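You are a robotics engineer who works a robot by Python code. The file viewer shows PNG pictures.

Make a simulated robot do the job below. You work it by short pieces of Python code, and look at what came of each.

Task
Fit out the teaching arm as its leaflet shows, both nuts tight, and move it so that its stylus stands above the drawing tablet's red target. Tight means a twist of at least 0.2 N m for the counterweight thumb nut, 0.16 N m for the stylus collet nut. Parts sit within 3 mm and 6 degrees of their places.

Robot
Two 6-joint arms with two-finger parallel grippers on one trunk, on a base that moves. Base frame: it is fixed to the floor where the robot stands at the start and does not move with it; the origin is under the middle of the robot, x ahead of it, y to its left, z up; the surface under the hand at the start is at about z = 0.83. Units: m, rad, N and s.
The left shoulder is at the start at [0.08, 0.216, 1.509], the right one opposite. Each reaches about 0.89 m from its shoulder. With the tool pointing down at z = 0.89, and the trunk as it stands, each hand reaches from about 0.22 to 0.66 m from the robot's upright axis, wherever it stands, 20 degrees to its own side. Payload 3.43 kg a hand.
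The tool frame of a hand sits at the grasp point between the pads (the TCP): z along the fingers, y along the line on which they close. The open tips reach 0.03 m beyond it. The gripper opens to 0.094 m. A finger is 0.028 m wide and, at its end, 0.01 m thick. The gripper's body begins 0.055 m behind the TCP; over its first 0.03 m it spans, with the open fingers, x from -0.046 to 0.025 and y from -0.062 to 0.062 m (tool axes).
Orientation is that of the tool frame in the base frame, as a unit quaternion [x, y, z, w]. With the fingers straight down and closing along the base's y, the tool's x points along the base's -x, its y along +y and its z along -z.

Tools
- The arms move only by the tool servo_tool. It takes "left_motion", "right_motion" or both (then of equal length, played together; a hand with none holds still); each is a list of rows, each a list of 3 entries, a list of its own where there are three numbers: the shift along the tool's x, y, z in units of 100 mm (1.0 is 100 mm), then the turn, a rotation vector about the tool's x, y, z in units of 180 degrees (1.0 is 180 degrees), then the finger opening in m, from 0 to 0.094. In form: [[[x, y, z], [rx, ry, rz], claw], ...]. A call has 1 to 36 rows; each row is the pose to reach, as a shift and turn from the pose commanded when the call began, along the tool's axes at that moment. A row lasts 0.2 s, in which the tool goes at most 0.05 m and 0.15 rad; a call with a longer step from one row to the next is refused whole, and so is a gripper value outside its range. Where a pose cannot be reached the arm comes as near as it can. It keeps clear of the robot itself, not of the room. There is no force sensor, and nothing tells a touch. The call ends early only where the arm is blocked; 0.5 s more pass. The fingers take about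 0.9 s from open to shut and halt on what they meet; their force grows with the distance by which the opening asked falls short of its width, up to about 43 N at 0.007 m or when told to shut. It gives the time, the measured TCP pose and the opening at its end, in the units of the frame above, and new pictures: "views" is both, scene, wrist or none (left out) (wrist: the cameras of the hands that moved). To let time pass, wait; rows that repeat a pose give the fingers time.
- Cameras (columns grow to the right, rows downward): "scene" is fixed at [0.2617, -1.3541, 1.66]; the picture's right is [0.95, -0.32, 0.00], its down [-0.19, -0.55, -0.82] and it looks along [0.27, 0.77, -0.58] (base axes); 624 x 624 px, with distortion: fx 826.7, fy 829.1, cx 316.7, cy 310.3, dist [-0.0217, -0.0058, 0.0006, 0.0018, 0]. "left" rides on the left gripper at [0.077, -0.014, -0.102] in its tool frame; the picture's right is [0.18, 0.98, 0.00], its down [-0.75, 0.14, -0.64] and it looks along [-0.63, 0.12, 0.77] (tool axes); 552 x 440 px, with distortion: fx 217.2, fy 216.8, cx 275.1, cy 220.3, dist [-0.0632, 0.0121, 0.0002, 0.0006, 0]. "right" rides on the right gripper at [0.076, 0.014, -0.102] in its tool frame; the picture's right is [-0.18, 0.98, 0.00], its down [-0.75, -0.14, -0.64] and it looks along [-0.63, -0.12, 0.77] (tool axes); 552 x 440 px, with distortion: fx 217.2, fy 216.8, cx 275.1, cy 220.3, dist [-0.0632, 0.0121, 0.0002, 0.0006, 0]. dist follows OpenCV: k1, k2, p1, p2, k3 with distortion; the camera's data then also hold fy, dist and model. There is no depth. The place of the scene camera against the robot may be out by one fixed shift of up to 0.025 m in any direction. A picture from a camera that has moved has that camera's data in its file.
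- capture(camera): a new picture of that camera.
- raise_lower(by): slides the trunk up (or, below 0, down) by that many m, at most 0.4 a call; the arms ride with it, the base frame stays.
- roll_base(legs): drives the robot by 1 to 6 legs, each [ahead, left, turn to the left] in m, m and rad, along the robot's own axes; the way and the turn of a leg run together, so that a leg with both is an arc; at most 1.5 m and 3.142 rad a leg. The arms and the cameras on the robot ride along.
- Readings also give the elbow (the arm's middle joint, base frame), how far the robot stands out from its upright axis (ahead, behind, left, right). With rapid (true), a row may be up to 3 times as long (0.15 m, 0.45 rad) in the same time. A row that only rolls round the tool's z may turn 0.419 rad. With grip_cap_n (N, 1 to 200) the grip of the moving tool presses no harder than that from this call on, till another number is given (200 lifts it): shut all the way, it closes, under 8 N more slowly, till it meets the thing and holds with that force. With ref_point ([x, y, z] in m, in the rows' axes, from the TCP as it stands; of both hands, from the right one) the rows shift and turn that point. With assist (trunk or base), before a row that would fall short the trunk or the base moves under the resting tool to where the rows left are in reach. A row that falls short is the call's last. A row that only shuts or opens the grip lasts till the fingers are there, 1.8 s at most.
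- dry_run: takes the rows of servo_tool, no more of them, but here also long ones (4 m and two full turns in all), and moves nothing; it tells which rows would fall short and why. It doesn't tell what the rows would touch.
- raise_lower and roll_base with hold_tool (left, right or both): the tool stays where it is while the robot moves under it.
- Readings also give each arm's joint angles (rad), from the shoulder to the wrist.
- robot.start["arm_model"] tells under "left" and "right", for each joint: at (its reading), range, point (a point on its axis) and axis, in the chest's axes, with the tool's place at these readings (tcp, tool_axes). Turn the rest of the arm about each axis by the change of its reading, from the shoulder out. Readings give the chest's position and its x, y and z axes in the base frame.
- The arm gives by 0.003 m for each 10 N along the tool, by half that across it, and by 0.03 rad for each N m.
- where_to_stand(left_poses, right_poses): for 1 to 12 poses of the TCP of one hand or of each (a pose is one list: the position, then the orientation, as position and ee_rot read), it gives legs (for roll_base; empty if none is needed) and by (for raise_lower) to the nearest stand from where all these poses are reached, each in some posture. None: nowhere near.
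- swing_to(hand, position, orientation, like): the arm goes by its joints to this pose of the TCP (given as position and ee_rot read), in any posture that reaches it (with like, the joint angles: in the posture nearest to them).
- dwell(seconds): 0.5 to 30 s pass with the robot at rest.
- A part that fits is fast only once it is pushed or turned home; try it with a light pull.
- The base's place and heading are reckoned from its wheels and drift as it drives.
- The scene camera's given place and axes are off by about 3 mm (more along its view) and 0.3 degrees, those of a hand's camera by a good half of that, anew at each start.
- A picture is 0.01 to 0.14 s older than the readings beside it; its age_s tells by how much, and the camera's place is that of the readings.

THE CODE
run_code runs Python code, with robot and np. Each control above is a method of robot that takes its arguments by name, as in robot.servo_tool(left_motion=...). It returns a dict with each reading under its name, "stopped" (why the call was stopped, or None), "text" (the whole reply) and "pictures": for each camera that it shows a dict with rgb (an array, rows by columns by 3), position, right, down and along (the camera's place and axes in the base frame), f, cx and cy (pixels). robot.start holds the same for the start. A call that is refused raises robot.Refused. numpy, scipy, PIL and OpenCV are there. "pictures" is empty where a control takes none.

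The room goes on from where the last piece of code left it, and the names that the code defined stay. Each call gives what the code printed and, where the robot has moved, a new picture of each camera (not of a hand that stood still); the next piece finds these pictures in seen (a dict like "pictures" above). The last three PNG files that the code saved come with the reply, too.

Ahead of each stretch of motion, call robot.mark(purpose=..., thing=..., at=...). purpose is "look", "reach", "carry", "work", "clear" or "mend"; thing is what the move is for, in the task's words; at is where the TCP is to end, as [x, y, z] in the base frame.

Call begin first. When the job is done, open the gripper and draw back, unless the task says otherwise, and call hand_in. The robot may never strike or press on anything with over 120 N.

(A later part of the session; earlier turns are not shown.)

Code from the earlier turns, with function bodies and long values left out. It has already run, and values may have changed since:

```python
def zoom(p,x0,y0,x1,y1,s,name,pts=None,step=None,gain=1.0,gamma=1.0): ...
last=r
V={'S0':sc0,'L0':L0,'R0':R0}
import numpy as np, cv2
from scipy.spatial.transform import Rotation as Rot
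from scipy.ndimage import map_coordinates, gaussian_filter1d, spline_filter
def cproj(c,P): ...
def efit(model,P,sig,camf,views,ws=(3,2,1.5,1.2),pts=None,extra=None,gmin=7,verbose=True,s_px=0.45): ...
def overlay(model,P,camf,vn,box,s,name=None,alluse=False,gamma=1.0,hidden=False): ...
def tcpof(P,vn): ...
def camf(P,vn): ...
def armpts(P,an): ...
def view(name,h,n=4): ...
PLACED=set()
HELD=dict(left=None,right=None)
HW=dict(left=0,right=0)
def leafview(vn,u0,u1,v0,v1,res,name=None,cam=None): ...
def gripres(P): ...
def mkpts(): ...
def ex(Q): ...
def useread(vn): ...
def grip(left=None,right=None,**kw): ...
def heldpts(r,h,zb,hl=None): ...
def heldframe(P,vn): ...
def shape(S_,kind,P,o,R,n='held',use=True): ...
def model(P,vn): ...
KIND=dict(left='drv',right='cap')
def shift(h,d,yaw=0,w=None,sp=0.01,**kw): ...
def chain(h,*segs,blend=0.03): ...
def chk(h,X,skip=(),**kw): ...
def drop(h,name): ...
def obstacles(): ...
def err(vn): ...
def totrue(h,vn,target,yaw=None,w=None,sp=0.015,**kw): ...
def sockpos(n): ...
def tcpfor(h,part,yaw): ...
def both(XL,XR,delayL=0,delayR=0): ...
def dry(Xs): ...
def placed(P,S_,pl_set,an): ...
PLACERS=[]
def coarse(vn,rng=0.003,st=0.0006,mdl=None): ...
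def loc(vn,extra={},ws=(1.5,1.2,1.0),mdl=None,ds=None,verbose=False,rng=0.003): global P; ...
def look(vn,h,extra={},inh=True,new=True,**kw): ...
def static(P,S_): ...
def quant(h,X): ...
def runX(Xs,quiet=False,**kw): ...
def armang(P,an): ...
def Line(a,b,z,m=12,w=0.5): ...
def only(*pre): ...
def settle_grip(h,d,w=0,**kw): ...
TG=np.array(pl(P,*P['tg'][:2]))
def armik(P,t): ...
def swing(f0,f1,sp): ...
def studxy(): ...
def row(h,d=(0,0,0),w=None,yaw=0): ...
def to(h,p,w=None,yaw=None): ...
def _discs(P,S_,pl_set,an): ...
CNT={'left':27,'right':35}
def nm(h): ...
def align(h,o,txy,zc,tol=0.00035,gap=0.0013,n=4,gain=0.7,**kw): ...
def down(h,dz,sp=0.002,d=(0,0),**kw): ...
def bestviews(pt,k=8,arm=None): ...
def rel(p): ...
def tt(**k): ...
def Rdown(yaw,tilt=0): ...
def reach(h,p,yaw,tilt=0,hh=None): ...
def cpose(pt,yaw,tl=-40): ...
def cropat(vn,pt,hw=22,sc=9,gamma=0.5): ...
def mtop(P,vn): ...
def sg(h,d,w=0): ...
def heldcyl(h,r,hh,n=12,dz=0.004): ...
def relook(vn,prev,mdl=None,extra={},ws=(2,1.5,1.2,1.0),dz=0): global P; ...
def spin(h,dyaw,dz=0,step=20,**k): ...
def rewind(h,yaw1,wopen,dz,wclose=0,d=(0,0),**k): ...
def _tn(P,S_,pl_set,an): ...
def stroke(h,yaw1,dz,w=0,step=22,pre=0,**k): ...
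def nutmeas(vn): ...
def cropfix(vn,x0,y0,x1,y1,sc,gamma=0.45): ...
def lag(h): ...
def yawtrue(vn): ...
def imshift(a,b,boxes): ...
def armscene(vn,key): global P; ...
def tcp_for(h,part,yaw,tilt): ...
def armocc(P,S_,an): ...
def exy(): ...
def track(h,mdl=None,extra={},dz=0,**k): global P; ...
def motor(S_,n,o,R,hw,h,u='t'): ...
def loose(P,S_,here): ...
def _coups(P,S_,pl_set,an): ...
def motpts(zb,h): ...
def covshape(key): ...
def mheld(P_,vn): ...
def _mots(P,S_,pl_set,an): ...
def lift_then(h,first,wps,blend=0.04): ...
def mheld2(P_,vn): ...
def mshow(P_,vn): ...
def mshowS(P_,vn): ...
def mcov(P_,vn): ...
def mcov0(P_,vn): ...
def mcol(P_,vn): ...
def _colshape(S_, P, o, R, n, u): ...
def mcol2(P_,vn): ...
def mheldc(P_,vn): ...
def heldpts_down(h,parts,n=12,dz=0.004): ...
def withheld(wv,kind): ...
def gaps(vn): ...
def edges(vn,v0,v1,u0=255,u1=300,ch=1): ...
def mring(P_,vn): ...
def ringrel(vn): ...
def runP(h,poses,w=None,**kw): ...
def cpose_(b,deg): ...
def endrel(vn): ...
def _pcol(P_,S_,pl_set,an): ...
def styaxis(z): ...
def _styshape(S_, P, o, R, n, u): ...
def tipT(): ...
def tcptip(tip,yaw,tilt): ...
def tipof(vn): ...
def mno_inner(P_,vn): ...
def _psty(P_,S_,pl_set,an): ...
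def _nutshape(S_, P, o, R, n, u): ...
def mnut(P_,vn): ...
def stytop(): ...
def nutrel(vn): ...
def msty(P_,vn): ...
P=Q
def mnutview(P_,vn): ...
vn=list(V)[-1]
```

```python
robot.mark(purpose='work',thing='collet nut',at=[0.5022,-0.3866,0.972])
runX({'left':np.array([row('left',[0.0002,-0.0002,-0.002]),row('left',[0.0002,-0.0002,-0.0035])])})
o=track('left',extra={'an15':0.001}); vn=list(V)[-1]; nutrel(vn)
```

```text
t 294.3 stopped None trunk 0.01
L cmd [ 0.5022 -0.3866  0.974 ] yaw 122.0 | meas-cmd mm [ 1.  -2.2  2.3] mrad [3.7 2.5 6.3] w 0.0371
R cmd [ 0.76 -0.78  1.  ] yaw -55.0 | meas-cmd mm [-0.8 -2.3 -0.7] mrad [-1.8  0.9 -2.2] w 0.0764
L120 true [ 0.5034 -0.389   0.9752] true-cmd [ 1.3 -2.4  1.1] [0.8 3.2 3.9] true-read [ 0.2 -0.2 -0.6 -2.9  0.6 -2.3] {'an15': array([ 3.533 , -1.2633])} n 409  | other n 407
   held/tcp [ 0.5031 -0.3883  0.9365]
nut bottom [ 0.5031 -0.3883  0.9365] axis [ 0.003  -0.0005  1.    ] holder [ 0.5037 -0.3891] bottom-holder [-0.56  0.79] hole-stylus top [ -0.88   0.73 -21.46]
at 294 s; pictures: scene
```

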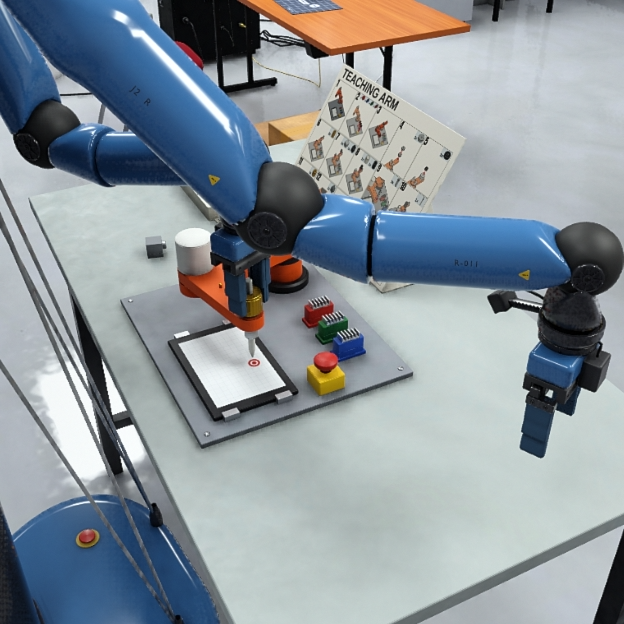

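```python
print(P['tn'])
n=15; X=np.array([row('left',(0,0,-0.001*(j+1)/n),yaw=(-206-122)*(j+1)/n) for j in range(n)])
chk('left',X,skip=('pcol','psty','ring')); dry({'left':X})
stroke('left',-206,-0.001,w=0,grip_cap_n=22)
print('lag',lag('left'))
o=track('left',extra={'an15':0.004}); vn=list(V)[-1]; nutrel(vn); print('yawtrue',yawtrue(vn))
view('S38','scene',8)
overlay(withheld(vn,'nut'),P,camf,'S38',(220,265,280,340),12,'c.png',gamma=0.8)
overlay(model,P,camf,vn,(236,110,316,230),8,'a.png',gamma=0.8)
```

```text
[0.0127 0.0055 0.0128 0.003 ]
  out of reach left 8 [ 0.502 -0.387  0.973] 0.0552 [-1.1   0.28  0.    1.45  2.86  1.73  2.66]
  out of reach left 9 [ 0.502 -0.387  0.973] 0.0552 [-1.1   0.28  0.    1.45  2.86  1.73  2.27]
  out of reach left 10 [ 0.502 -0.387  0.973] 0.0552 [-1.1   0.28  0.    1.45  2.86  1.73  1.89]
  out of reach left 11 [ 0.502 -0.387  0.973] 0.2453 [-0.74 -0.08  0.    1.25  1.28 -0.44  3.  ]
  out of reach left 12 [ 0.502 -0.387  0.973] 0.203 [-0.61  0.13  0.    1.41  0.53 -1.37  3.  ]
  out of reach left 13 [ 0.502 -0.387  0.973] 0.1418 [-0.76  0.24  0.    1.44  0.24 -1.64  3.  ]
  out of reach left 14 [ 0.502 -0.387  0.973] 0.0754 [-0.87  0.27  0.    1.45  0.1  -1.72  3.  ]
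left clear(mm): [('arm', 'pcovE', np.float64(-42.6), 11), ('arm', 'lipE1', np.float64(-30.9), 11), ('arm', 'clipE1', np.float64(-27.1), 11), ('arm', 'pcE', np.float64(-15.7), 11)]
left hand would fall short: row 9, 10, 11, 12, 13, 14, 15 (row 9: joint 6 at its end (1 is at the shoulder); short by 0.001 m and 2.705 rad; another posture of the arm reaches the last pose; with assist the robot looks for a place from which the rows are in reach)
t 297.7 stopped None trunk 0.01
L cmd [ 0.5022 -0.3866  0.973 ] yaw -206.0 | meas-cmd mm [ 1.3 -3.7  2.1] mrad [-1.5  2.4 -0.3] w 0.0373
R cmd [ 0.76 -0.78  1.  ] yaw -55.0 | meas-cmd mm [-0.9 -2.8 -1. ] mrad [-1.8  0.9 -2.2] w 0.0764
lag -0.2619666909137658
L121 true [ 0.504  -0.3894  0.9739] true-cmd [ 1.9 -2.8  0.8] [-0.5  3.7  2.8] true-read [ 0.5  0.9 -0.7  1.   1.3  3. ] {'an15': array([ 3.538, -1.263])} n 296  | other n 296
   held/tcp [ 0.5033 -0.3889  0.9352]
nut bottom [ 0.5033 -0.3889  0.9352] axis [0.0033 0.0006 1.    ] holder [ 0.5041 -0.3899] bottom-holder [-0.72  0.93] hole-stylus top [ -1.03   0.91 -22.74]
yawtrue 2.7715737820938164
at 298 s; pictures: scene, left, c.png, a.png
```

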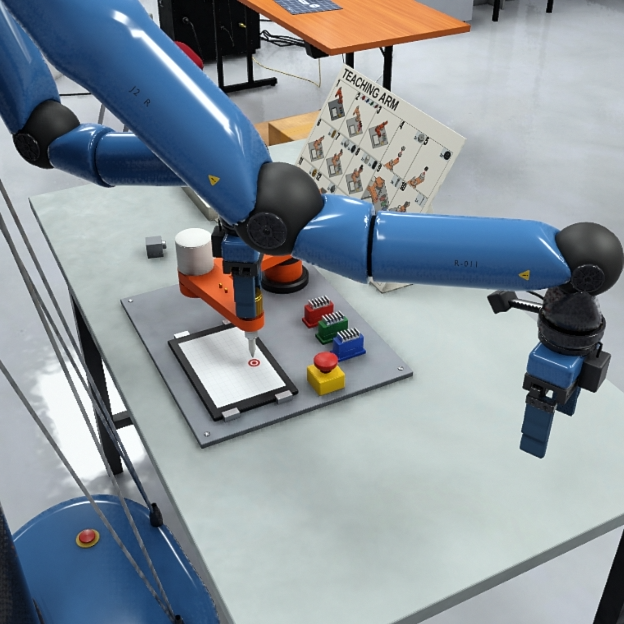

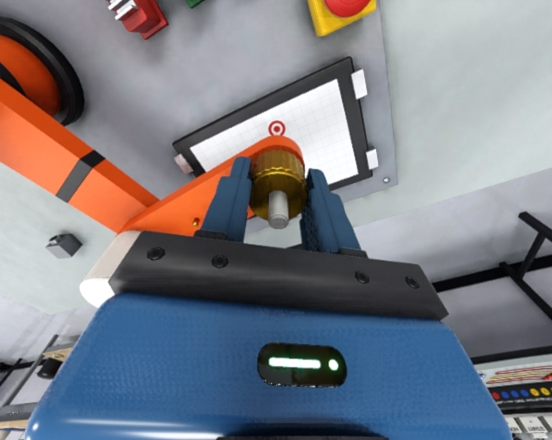

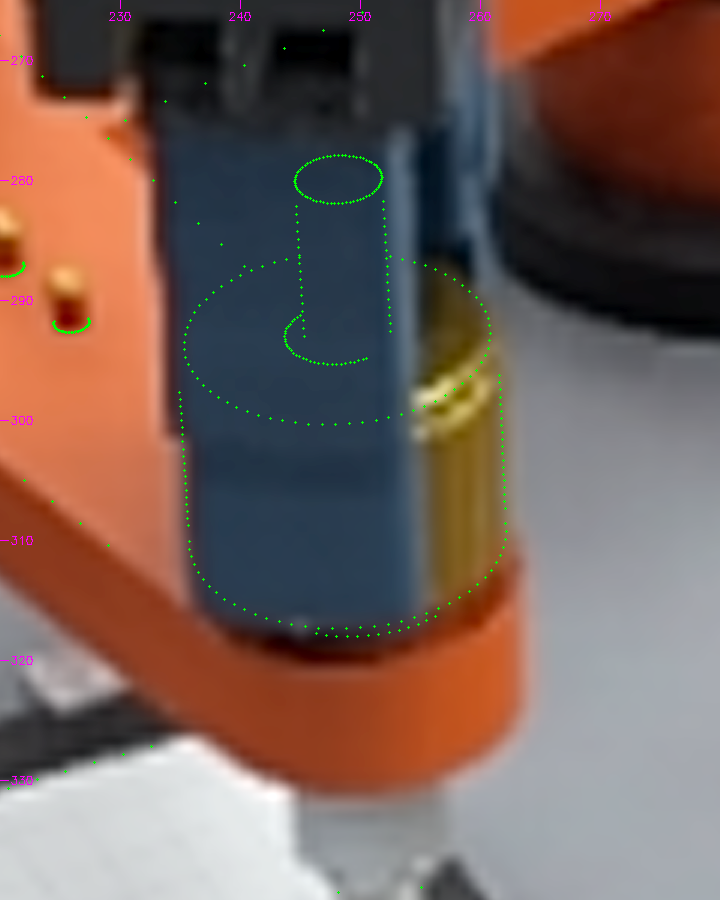

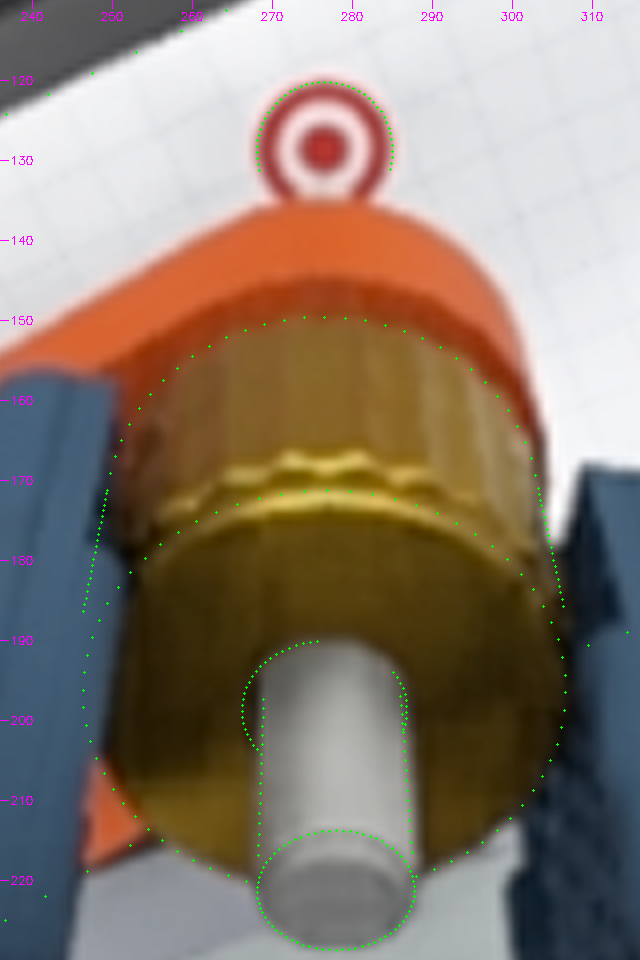

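```python
rewind('left',122,0.048,0.001,wclose=0,d=(0.0004,-0.0003),grip_cap_n=22)
vn=nm('left'); view(vn,'left',4); V[vn]['held']=None; vR=vn
stroke('left',-206,-0.0014,w=0,grip_cap_n=22)
print('lag',lag('left'))
def mnutfit(vn,z=True):
    global P
    Q_=efit(mnutheld,P,{'in_left':[0.001,0.001,0.0015,1e-6,1e-6,1e-6]},camf,[vn],ws=(3,2,1.5,1.0),verbose=False); P['in_left']=Q_['in_left']; print('in_left',(P['in_left'][:3]*1000).round(2))
def mnutheld(P_,vn):
    S_=model(P_,vn)
    for k in S_: S_[k]=dict(S_[k],use=S_[k]['use'] if k in('held','heldc') else '')
    return S_
vn=nm('left'); view(vn,'left',4); V[vn]['held']='nut'; mnutfit(vn)
loc(vn,{'an15':0.004},ws=(2.5,2,1.5,1.2,1.0)); nutrel(vn); print('yawtrue',yawtrue(vn))
overlay(model,P,camf,vn,(236,110,316,230),8,'a.png',gamma=0.8)
zoom(V[vR],236,110,316,230,8,'b.png',step=10,gamma=0.8)
```

```text
t 302.8 stopped None trunk 0.01
L cmd [ 0.5026 -0.3869  0.974 ] yaw 122.0 | meas-cmd mm [ 1.7 -2.7 -0.3] mrad [-0.8  2.7  0. ] w 0.0373
R cmd [ 0.76 -0.78  1.  ] yaw -55.0 | meas-cmd mm [-0.6 -2.7 -1.2] mrad [-1.8  0.9 -2.2] w 0.0764
t 306.2 stopped None trunk 0.01
L cmd [ 0.5026 -0.3869  0.9726] yaw -206.0 | meas-cmd mm [ 1.7 -2.5  0.9] mrad [ 0.5  1.9 -0.3] w 0.0373
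R cmd [ 0.76 -0.78  1.  ] yaw -55.0 | meas-cmd mm [-0.7 -2.6 -1. ] mrad [-1.8  0.9 -2.2] w 0.0764
lag -0.2619667782970837
in_left [-1.15  0.04 38.59]
L123 true [ 0.5054 -0.3898  0.9726] true-cmd [ 2.8 -2.9  0. ] [-1.5  2.1  1.6] true-read [ 1.1 -0.4 -0.4 -1.9  0.2  1.9] {'an15': array([ 3.5396, -1.2597])} n 306
nut bottom [ 0.5042 -0.3893  0.9341] axis [0.0018 0.0016 1.    ] holder [ 0.5047 -0.39  ] bottom-holder [-0.43  0.64] hole-stylus top [ -0.79   0.65 -23.88]
yawtrue 1.637665977508988
at 306 s; pictures: scene, a.png, b.png
```

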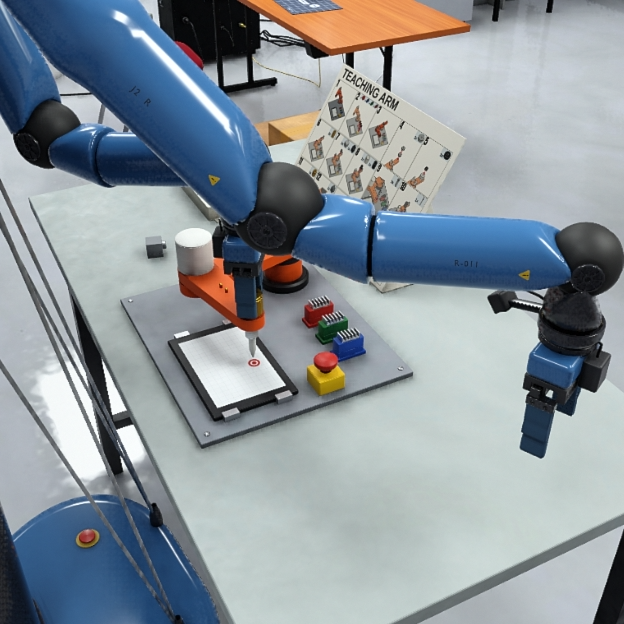

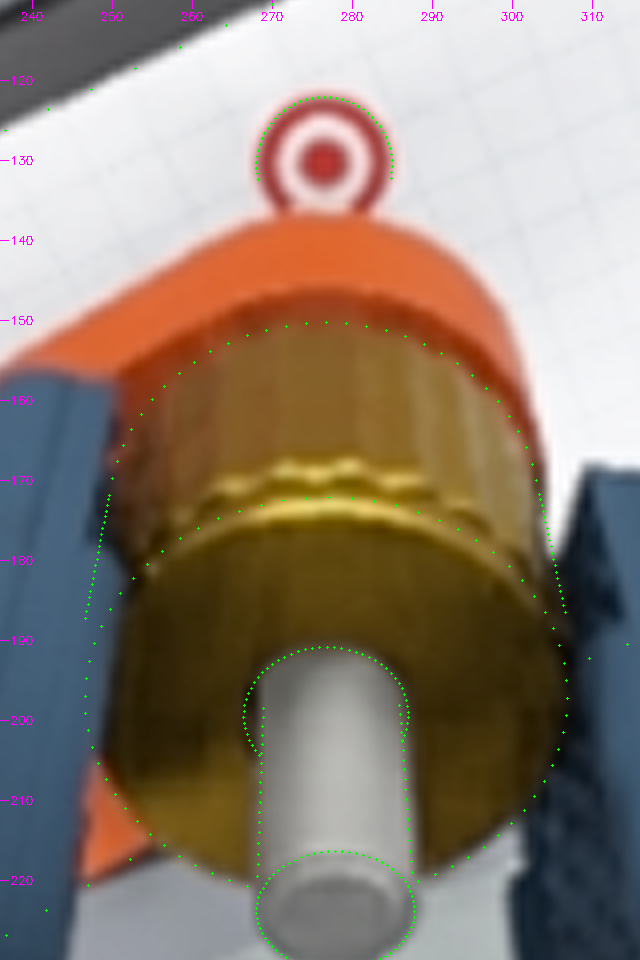

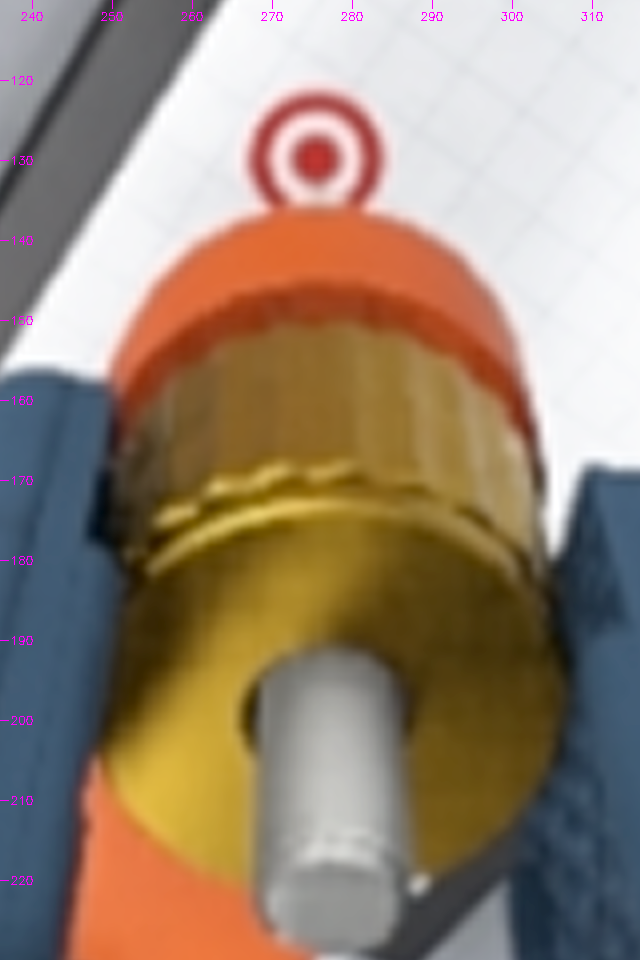

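```python
def knurl(vn):
    # angle profile of the knurl's top edge in the wrist picture
    o_,Rh=heldframe(P,vn); a=np.radians(np.arange(-50,50.1,1.0))
    pts_=np.array([o_+Rh@np.array([-0.019*np.cos(t_),0.019*np.sin(t_),0.0252]) for t_ in a]); uv=cproj(camf(P,vn),pts_)
    im=V[vn]['rgb'].astype(float)[...,1]; return map_coordinates(im,[uv[:,1],uv[:,0]],order=3)
def turn(dz_un=0.0005,dz=-0.0013,y1=-206,d=(0,0),cap_=22):
    global vR
    rewind('left',122,0.048,dz_un,wclose=0,d=d,grip_cap_n=cap_,quiet=True)
    vR=nm('left'); view(vR,'left',4); V[vR]['held']=None; print('regrip width',last['left_width'],'lag',round(lag('left'),1))
    stroke('left',y1,dz,w=0,grip_cap_n=cap_)
    print('lag',lag('left'))
    vn=nm('left'); view(vn,'left',4); V[vn]['held']='nut'; mnutfit(vn)
    loc(vn,{'an15':0.004},ws=(2.5,2,1.5,1.2,1.0)); nutrel(vn); print('yawtrue',yawtrue(vn))
    zoom(V[vn],236,130,316,230,8,'a.png',step=10,gamma=0.8); zoom(V[vR],236,130,316,230,8,'b.png',step=10,gamma=0.8)
turn(d=(0.0002,-0.0002))
```

```text
regrip width 0.038 lag 3.5
t 315.0 stopped None trunk 0.01
L cmd [ 0.5028 -0.3871  0.9718] yaw -206.0 | meas-cmd mm [ 1.5 -3.5  0.3] mrad [-0.5 -1.9 -0.3] w 0.0380
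R cmd [ 0.76 -0.78  1.  ] yaw -55.0 | meas-cmd mm [-0.3 -2.4 -1.2] mrad [-1.8  0.9 -2.2] w 0.0764
lag -0.2619667782970837
in_left [ 2.26 -0.62 34.24]
L125 true [ 0.5055 -0.3905  0.9709] true-cmd [ 2.8 -3.5 -1. ] [-0.4 -1.2 -0.3] true-read [ 1.2  0.1 -0.7  0.1  0.8 -0. ] {'an15': array([ 3.5427, -1.2611])} n 301
nut bottom [ 0.5079 -0.391   0.9367] axis [-0.0015  0.0005  1.    ] holder [ 0.5047 -0.3906] bottom-holder [ 3.21 -0.41] hole-stylus top [  2.75  -0.44 -21.28]
yawtrue -0.276380931697123
at 315 s; pictures: scene, a.png, b.png
```

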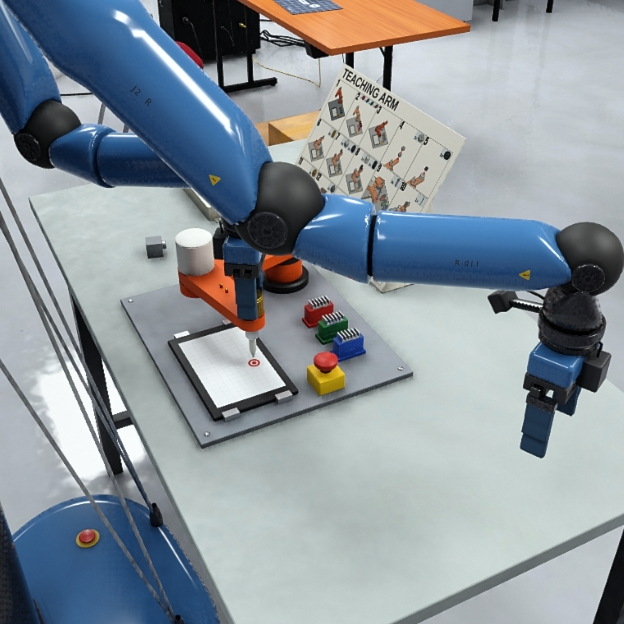

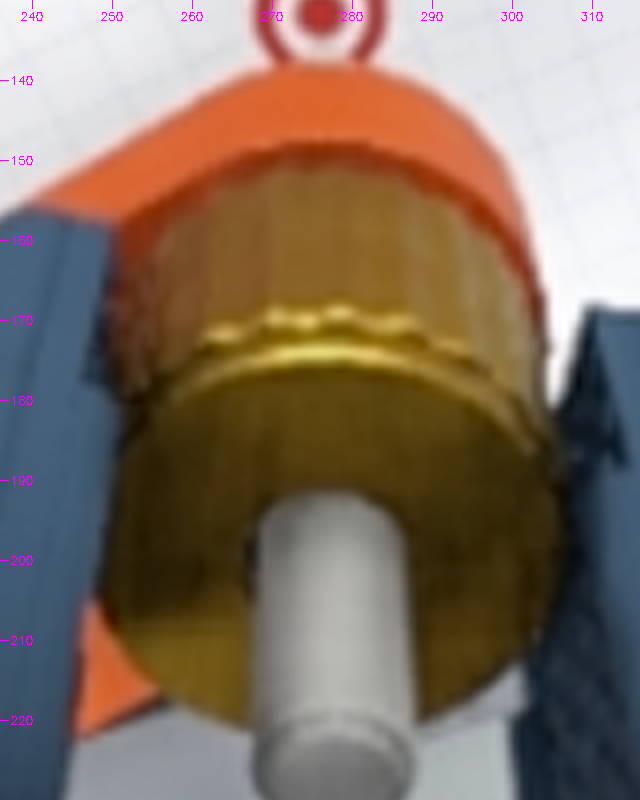

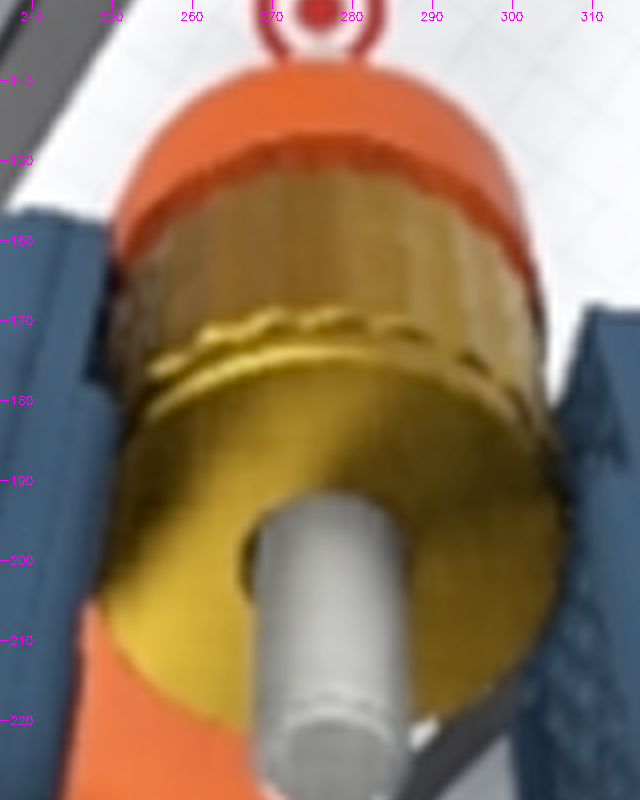

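```python
def mnutfit(vn,z=True):
    global P
    # the nut is centred on the holder, so tie its x to the scene and take z from the picture
    best=None
    for z0 in (0.036,0.0375,0.039):
        P0=dict(P); P0['in_left']=np.array([-0.001,0,z0,0,0,0.])
        Q_=efit(mnutheld,P0,{'in_left':[0.0004,0.001,0.0015,1e-6,1e-6,1e-6]},camf,[vn],ws=(1.5,1.2,1.0),verbose=False); n_=sum(len(o[1]) for o in efit.obs[vn])
        if best is None or n_>best[0]: best=(n_,Q_['in_left'].copy())
    P['in_left']=best[1]; print('in_left',(P['in_left'][:3]*1000).round(2),best[0])
mnutfit('L125'); nutrel('L125')
turn(dz_un=0.001,dz=-0.0012)
```

```text
in_left [-1.33 -0.05 37.96] 33
nut bottom [ 0.5044 -0.3899  0.9329] axis [-0.0012  0.0004  1.    ] holder [ 0.5047 -0.3906] bottom-holder [-0.27  0.65] hole-stylus top [ -0.72   0.62 -25.01]
regrip width 0.038 lag 0.0
t 324.2 stopped None trunk 0.01
L cmd [ 0.5028 -0.3871  0.9716] yaw -206.0 | meas-cmd mm [ 2.4 -3.2  1.2] mrad [2.8 3.4 4.1] w 0.0376
R cmd [ 0.76 -0.78  1.  ] yaw -55.0 | meas-cmd mm [-0.5 -3.  -1.4] mrad [-1.8  0.9 -2.2] w 0.0764
lag 4.084780167812405
in_left [-1.04 -0.84 34.4 ] 22
L127 true [ 0.5059 -0.3903  0.9708] true-cmd [ 3.1 -3.2 -0.8] [1.5 4.8 5.7] true-read [ 0.7  0.  -1.5 -1.3  1.4  1.6] {'an15': array([ 3.5326, -1.2618])} n 271
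nut bottom [ 0.5052 -0.389   0.9364] axis [ 0.0048 -0.0015  1.    ] holder [ 0.5039 -0.3889] bottom-holder [ 1.32 -0.11] hole-stylus top [  1.05  -0.2  -21.53]
yawtrue 5.723543032073076
at 324 s; pictures: scene, a.png, b.png
```

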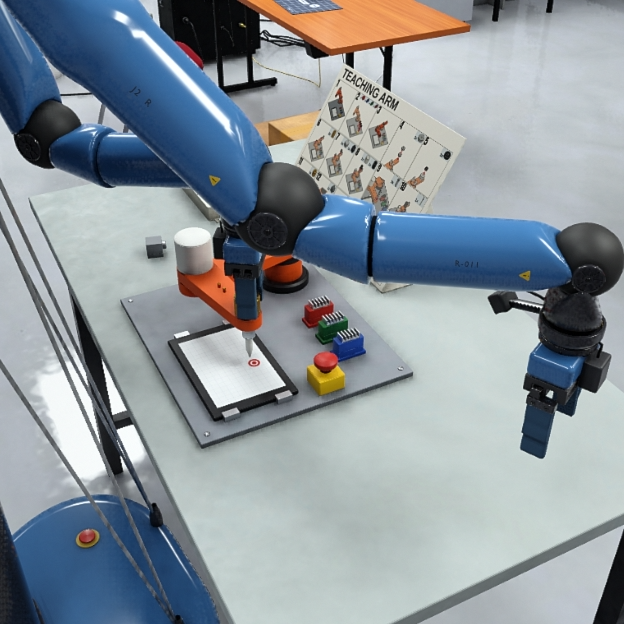

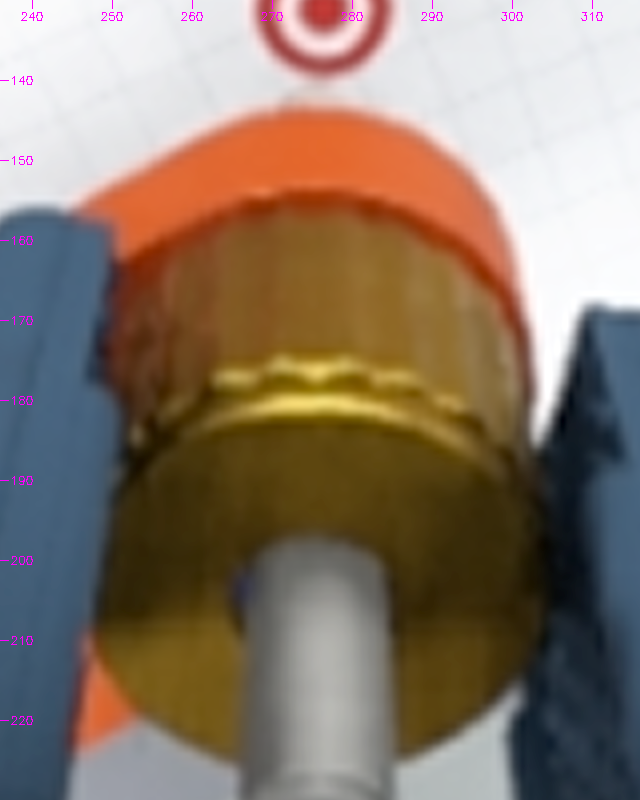

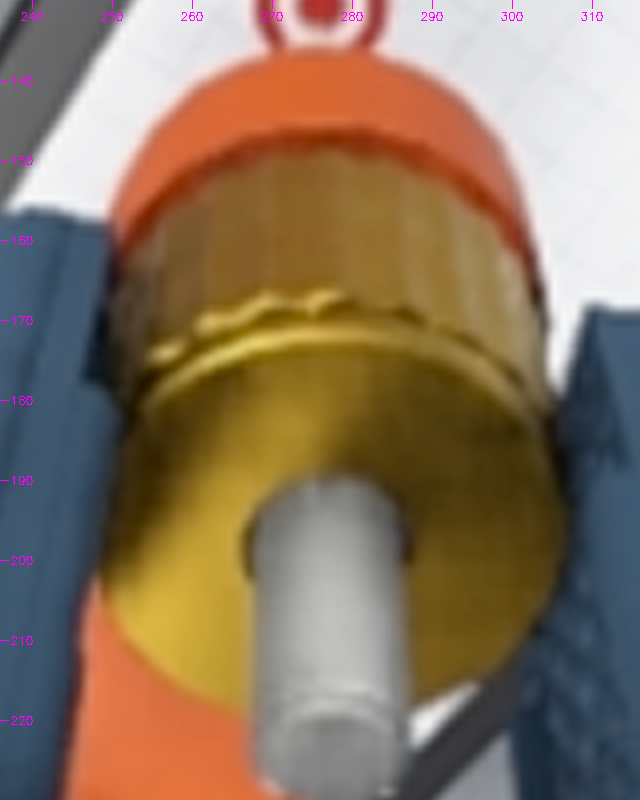

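```python
P['an16']=P['an15'].copy(); ARM='an16'
view('S39','scene',8)
view('L128','left',10); CNT['left']=128; V['L128']['held']=None
def marm_(P_,vn):
    S_=model(P_,vn)
    for k in S_:
        if k.startswith(('psty','pcol','ring','held')) and not k.startswith('pcov'): S_[k]=dict(S_[k],use='')
    return S_
best=None
for da in ([0,0],[0,-0.02],[-0.01,-0.02],[0,-0.035],[-0.02,0]):
    P0=dict(P); P0['an16']=P['an15']+da; P0['d:L128']=P['d:L127'].copy()
    V['L128']['tcp']=V['L127']['tcp']
    Q=efit(marm_,P0,{'an16':0.03,'d:L128':[0.003,0.003,0.002,0.005,0.005,0.01]},camf,['L128','S39'],ws=(3,2,1.5,1.0),verbose=False)
    n_=sum(len(o[1]) for v_ in('L128','S39') for o in efit.obs[v_]); print(da,n_,Q['an16'],armpts(Q,Q['an16'])[2])
    if best is None or n_>best[0]: best=(n_,Q)
P=best[1]; print(tcpof(P,'L128')[0],yawtrue('L128'))
overlay(marm_,P,camf,'L128',(100,40,420,300),3,'a.png',gamma=0.8)
overlay(marm_,P,camf,'S39',(170,220,300,380),6,'c.png',gamma=0.8)
```

```text
[0, 0] 877 [ 3.518  -1.2724] [ 0.5013 -0.387 ]
[0, -0.02] 877 [ 3.518  -1.2726] [ 0.5012 -0.387 ]
[-0.01, -0.02] 877 [ 3.518  -1.2726] [ 0.5012 -0.387 ]
[0, -0.035] 877 [ 3.518  -1.2727] [ 0.5012 -0.387 ]
[-0.02, 0] 877 [ 3.518  -1.2724] [ 0.5013 -0.387 ]
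[ 0.506  -0.3901  0.9711] 6.131829586994224
at 324 s; pictures: a.png, c.png
```

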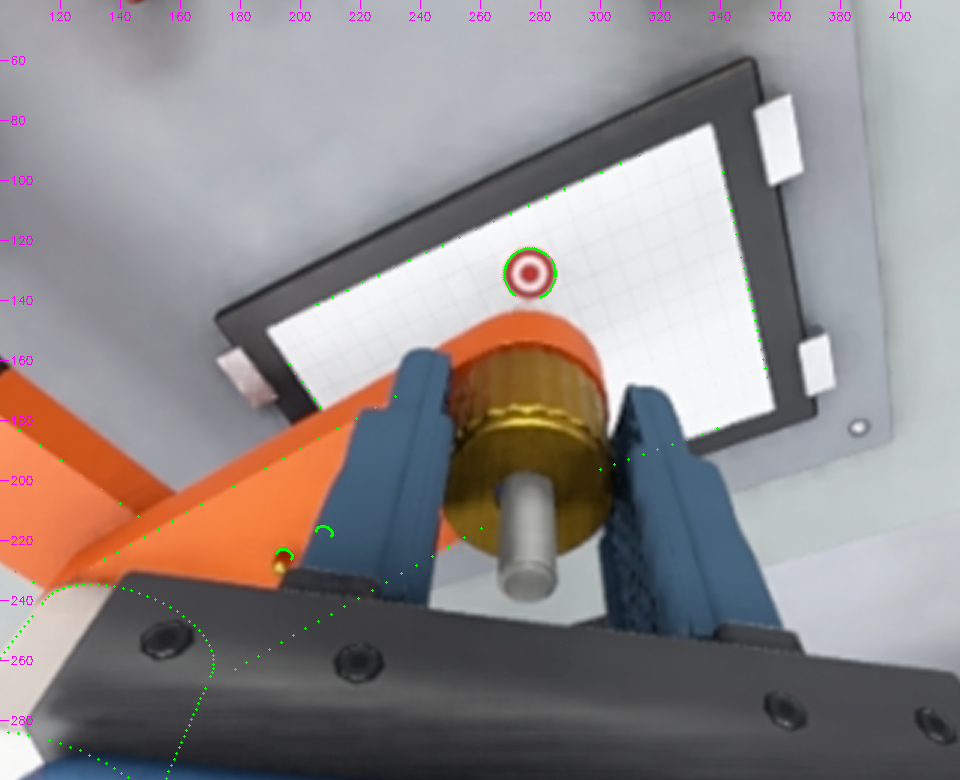

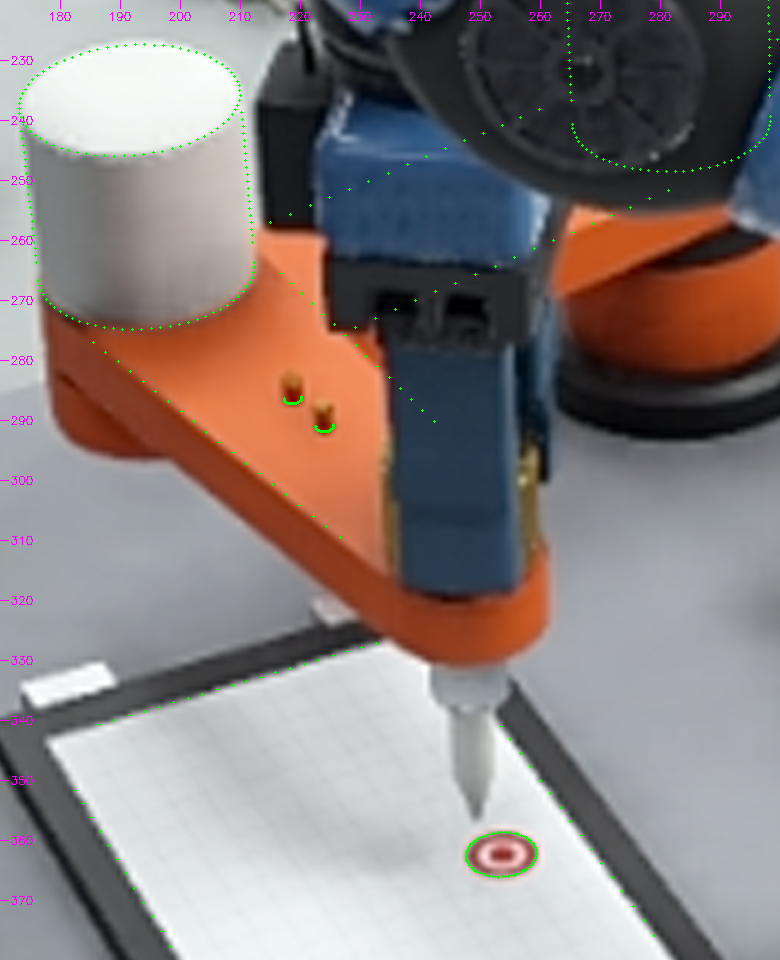

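```python
runX({'left':np.array([row('left',w=0.05)])},grip_cap_n=22)
view('L129','left',10); CNT['left']=129; V['L129']['held']=None
def yawdiff(a,b):
    # true rotation between two wrist pictures, from the static scene only
    def mst(P_,vn):
        S_=model(P_,vn)
        for k in S_:
            if not k.startswith(('wh','tg','sr','sg','sb','yb','pred','pgreen','pblue','pcap','camb')): S_[k]=dict(S_[k],use='')
        return S_
    out=[]
    for vn in (a,b):
        P0=dict(P); V[vn]['tcp']=V[a]['tcp']; P0['d:'+vn]=P['d:'+a].copy()
        Q_=efit(mst,P0,{'d:'+vn:[0.003,0.003,0.002,0.006,0.006,0.02]},camf,[vn],ws=(3,2,1.5,1.0),verbose=False); out.append(tcpof(Q_,vn)); P['d:'+vn]=Q_['d:'+vn]
    print('shift mm',((out[1][0]-out[0][0])*1000).round(2),'turn mrad',(Rot.from_matrix(out[1][1]@out[0][1].T).as_rotvec()*1000).round(1))
yawdiff('L128','L129'); print('lag',lag('left'))
print(imshift('L128','L129',[(255,115,297,140),(330,55,380,110),(160,135,215,165),(130,0,190,25),(300,0,360,25),(10,40,70,110),(375,170,400,195)]).round(2))
```

```text
t 325.1 stopped None trunk 0.01
L cmd [ 0.5028 -0.3871  0.9716] yaw -206.0 | meas-cmd mm [ 1.9 -1.   1.2] mrad [2.8 3.4 4.1] w 0.0493
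R cmd [ 0.76 -0.78  1.  ] yaw -55.0 | meas-cmd mm [-0.7 -2.6 -1.1] mrad [-1.8  0.9 -2.2] w 0.0764
shift mm [-0.04  0.97  1.75] turn mrad [ 0.2 -0.3 -0.3]
lag 4.084780167812405
[[276.   127.5    0.92  -0.71]
 [355.    82.5    0.55  -0.58]
 [187.5  150.     1.25  -0.81]
 [160.    12.5    2.32  -0.12]
 [330.    12.5    0.89  -0.3 ]
 [ 40.    75.     1.8   -1.29]
 [387.5  182.5    0.13  -0.61]]
at 325 s; pictures: scene, left
```

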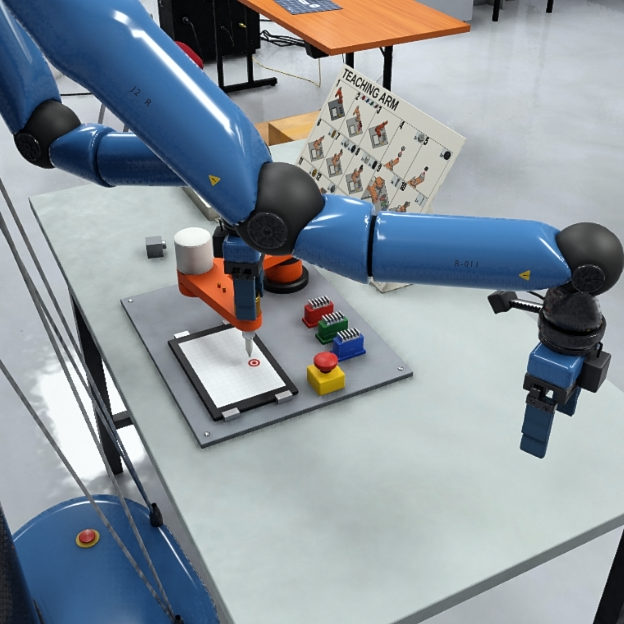

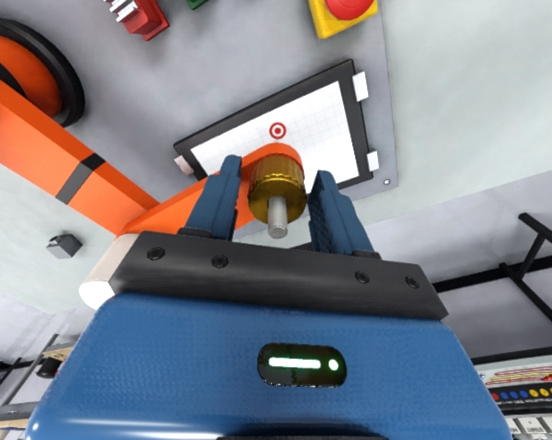

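```python
x0=np.array([0.4997,-0.3848,0.970,-198,0.05,0.]); R_=[x0]
for y_ in np.linspace(-198,-88,6)[1:]: x=x0.copy(); x[3]=y_; R_.append(x)
runX({'left':np.array(R_)})
vn=nm('left'); view(vn,'left',6); V[vn]['held']=None
def _pnut(P_,S_,pl_set,an):
    if 'nut' in pl_set:
        t_=armpts(P_,armang(P_,an))[2]; shape(S_,'nut',P_,np.r_[t_+P_['pn'][:2],P_['pn'][2]],np.eye(3),'pnut'); S_['pnuth']['use']=''; S_['pnut']['use']='s'
        for k in ('ring','pcol','pstyc'): S_[k]['use']=''
P['pn']=np.array([0,0,0.932]); PLACERS.append(_pnut); PLACED.add('nut'); KIND['left']=None; HELD['left']=None; HW['left']=0
V[vn]['placed']=set(PLACED)
loc(vn,{'an16':0.004,'pn':[0.0005,0.0005,0.001]},ws=(2.5,2,1.5,1.2,1.0))
p_,R_=tcpof(P,vn); t=armpts(P,P[ARM])[2]; print('holder',t,'in tool',(R_.T@(np.r_[t,0.945]-p_)*1000).round(1))
overlay(model,P,camf,vn,(226,110,326,240),7,'a.png',gamma=0.8)
```

```text
t 326.7 stopped None trunk 0.01
L cmd [ 0.4997 -0.3848  0.97  ] yaw -88.0 | meas-cmd mm [ 1.  -2.1  2.1] mrad [2.8 0.  4.7] w 0.0493
R cmd [ 0.76 -0.78  1.  ] yaw -55.0 | meas-cmd mm [-0.8 -2.5 -1. ] mrad [-1.8  0.9 -2.2] w 0.0764
L130 true [ 0.5013 -0.3864  0.9707] true-cmd [ 1.6 -1.6  0.7] [ 5.9 -0.3  3.6] true-read [ 0.6  0.5 -0.9  3.1 -0.3 -1.1] {'an16': array([ 3.5203, -1.2763]), 'pn': array([-0.0004,  0.0008,  0.9329])} n 393
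holder [ 0.5008 -0.3876] in tool [-1.3 -0.5 25.7]
at 327 s; pictures: scene, left, a.png
```

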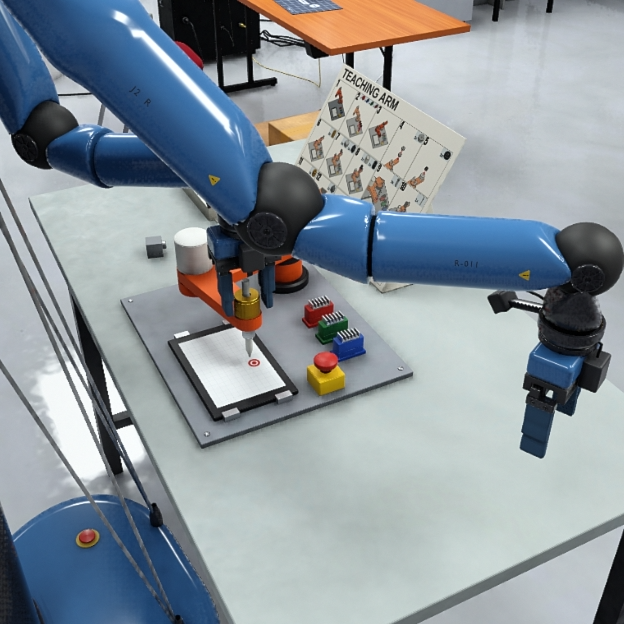

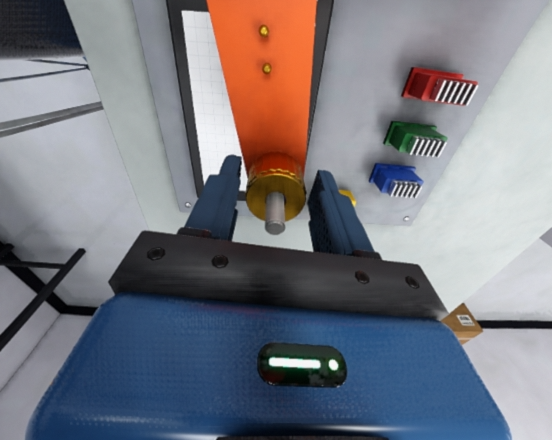

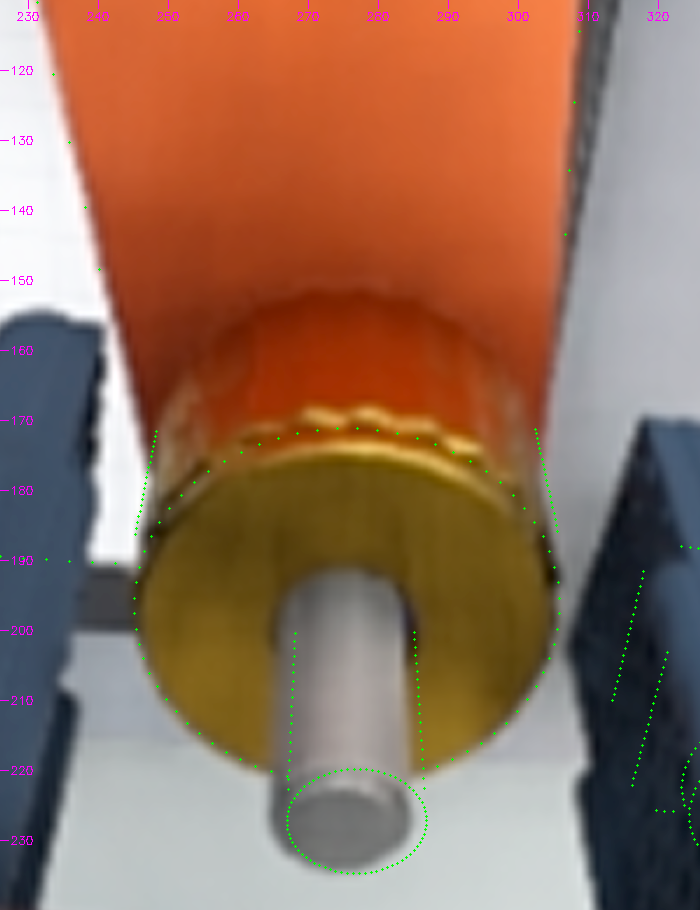

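```python
runX({'left':np.array([row('left',w=0)])},grip_cap_n=35)
view('L131','left',10); V['L131']['held']=None; print('lag',lag('left'))
runX({'left':np.array([row('left',yaw=-11),row('left',yaw=-22)])},grip_cap_n=35)
view('L132','left',10); V['L132']['held']=None; CNT['left']=132; print('lag',lag('left'))
for vn in ('L131','L132'):
    loc(vn,{'an16':0.006},ws=(2.5,2,1.5,1.2,1.0)); print(armpts(P,P[ARM])[2],'yawtrue',yawtrue(vn))
zoom(V['L131'],236,140,316,240,8,'a.png',step=10,gamma=0.8); zoom(V['L132'],236,140,316,240,8,'b.png',step=10,gamma=0.8)
```

```text
t 328.1 stopped None trunk 0.01
L cmd [ 0.4997 -0.3848  0.97  ] yaw -88.0 | meas-cmd mm [ 1.4 -2.3  1.8] mrad [5.7 0.1 4.7] w 0.0375
R cmd [ 0.76 -0.78  1.  ] yaw -55.0 | meas-cmd mm [-0.5 -1.7 -0.7] mrad [-1.8  0.9 -2.2] w 0.0764
lag 4.692187581542306
t 328.9 stopped None trunk 0.01
L cmd [ 0.4997 -0.3848  0.97  ] yaw -110.0 | meas-cmd mm [-0.1 -2.9  2.2] mrad [ 5.6 -1.  20.9] w 0.0372
R cmd [ 0.76 -0.78  1.  ] yaw -55.0 | meas-cmd mm [-0.8 -1.9 -0.6] mrad [-1.8  0.9 -2.2] w 0.0764
lag 20.861219067418567
L131 true [ 0.5015 -0.3869  0.9704] true-cmd [ 1.8 -2.1  0.4] [ 7.8 -0.8  5.1] true-read [ 0.4  0.2 -0.9  2.2 -0.9  0.4] {'an16': array([ 3.5204, -1.2786])} n 379
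[ 0.5005 -0.3877] yawtrue 5.054794224096168
L132 true [ 0.5014 -0.3881  0.9701] true-cmd [ 1.7 -3.3  0.1] [ 8.8  0.1 21.9] true-read [ 1.8 -0.4 -1.6  3.2  1.1  1.1] {'an16': array([ 3.5235, -1.2807])} n 441
[ 0.5004 -0.3883] yawtrue 21.92995065347842
at 329 s; pictures: scene, left, a.png, b.png
```

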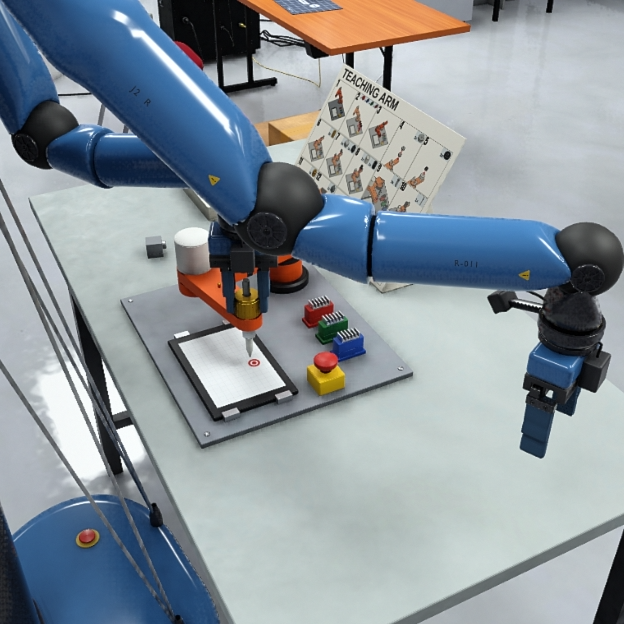

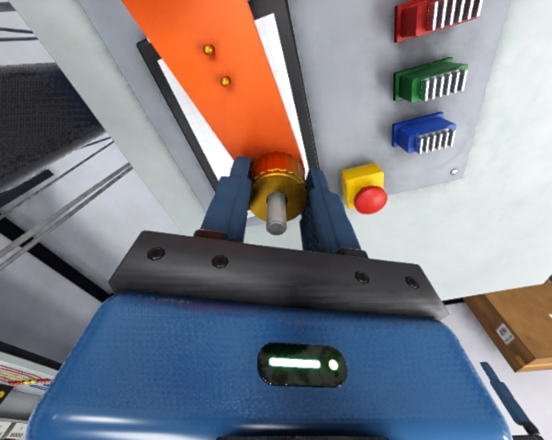

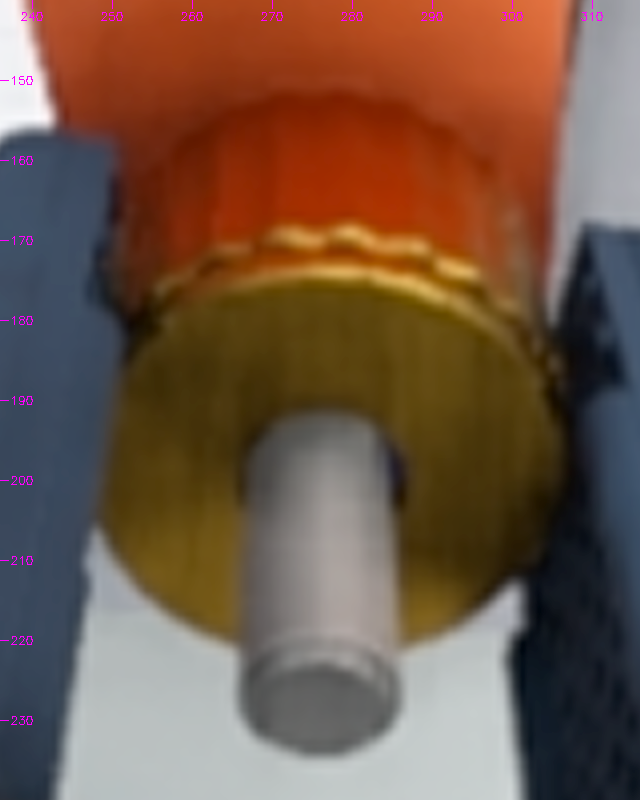

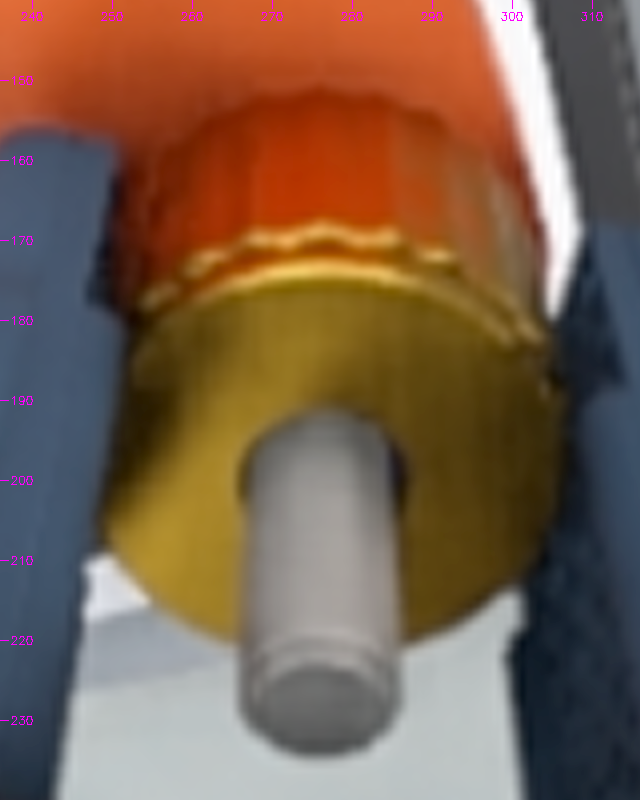

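```python
view('S40','scene',12)
def tipscene(vn,box=(240,340,265,370),show=True):
    im=V[vn]['rgb'].astype(float); g=im[...,1]
    # centre line of the cone, row by row (grey against the white sheet)
    t_=armpts(P,armang(P,V[vn]['arm']))[2]; u0,v0=cproj(camf(P,vn),np.r_[t_,0.8446][None])[0][:2]; out=[]
    for v_ in range(int(v0)-12,int(v0)+3):
        us=np.arange(int(u0)-6,int(u0)+7); r_=im[v_,us,0]; bg=np.percentile(im[v_,int(u0)-12:int(u0)+1,0],80); w_=np.clip(bg-r_,0,None)
        out.append((v_,(w_*us).sum()/max(w_.sum(),1e-6),w_.sum()))
    print('model tip px',round(u0,2),round(v0,2),'on-target px',cproj(camf(P,vn),np.r_[TG[:2],0.8446][None])[0][:2].round(2)); print(np.array(out).round(2).T)
    if show: zoom(V[vn],236,325,270,370,20,'c.png',step=5,gamma=1.0)
tipscene('S40'); print(TG,P['tg'])
```

```text
model tip px 249.74 357.84 on-target px [253.28 358.01]
[[345.   346.   347.   348.   349.   350.   351.   352.   353.   354.   355.   356.   357.   358.   359.  ]
 [248.43 248.51 248.56 248.61 248.64 248.93 248.98 249.13 249.4  249.35 249.36 249.36 248.08 244.49 253.21]
 [399.6  427.4  451.   461.8  456.   430.2  397.2  351.   284.6  283.8  224.2  160.    37.    13.8  229.4 ]]
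[ 0.5054 -0.3905] [-0.1462 -0.0139  0.0091  0.0065]
at 329 s; pictures: c.png
```

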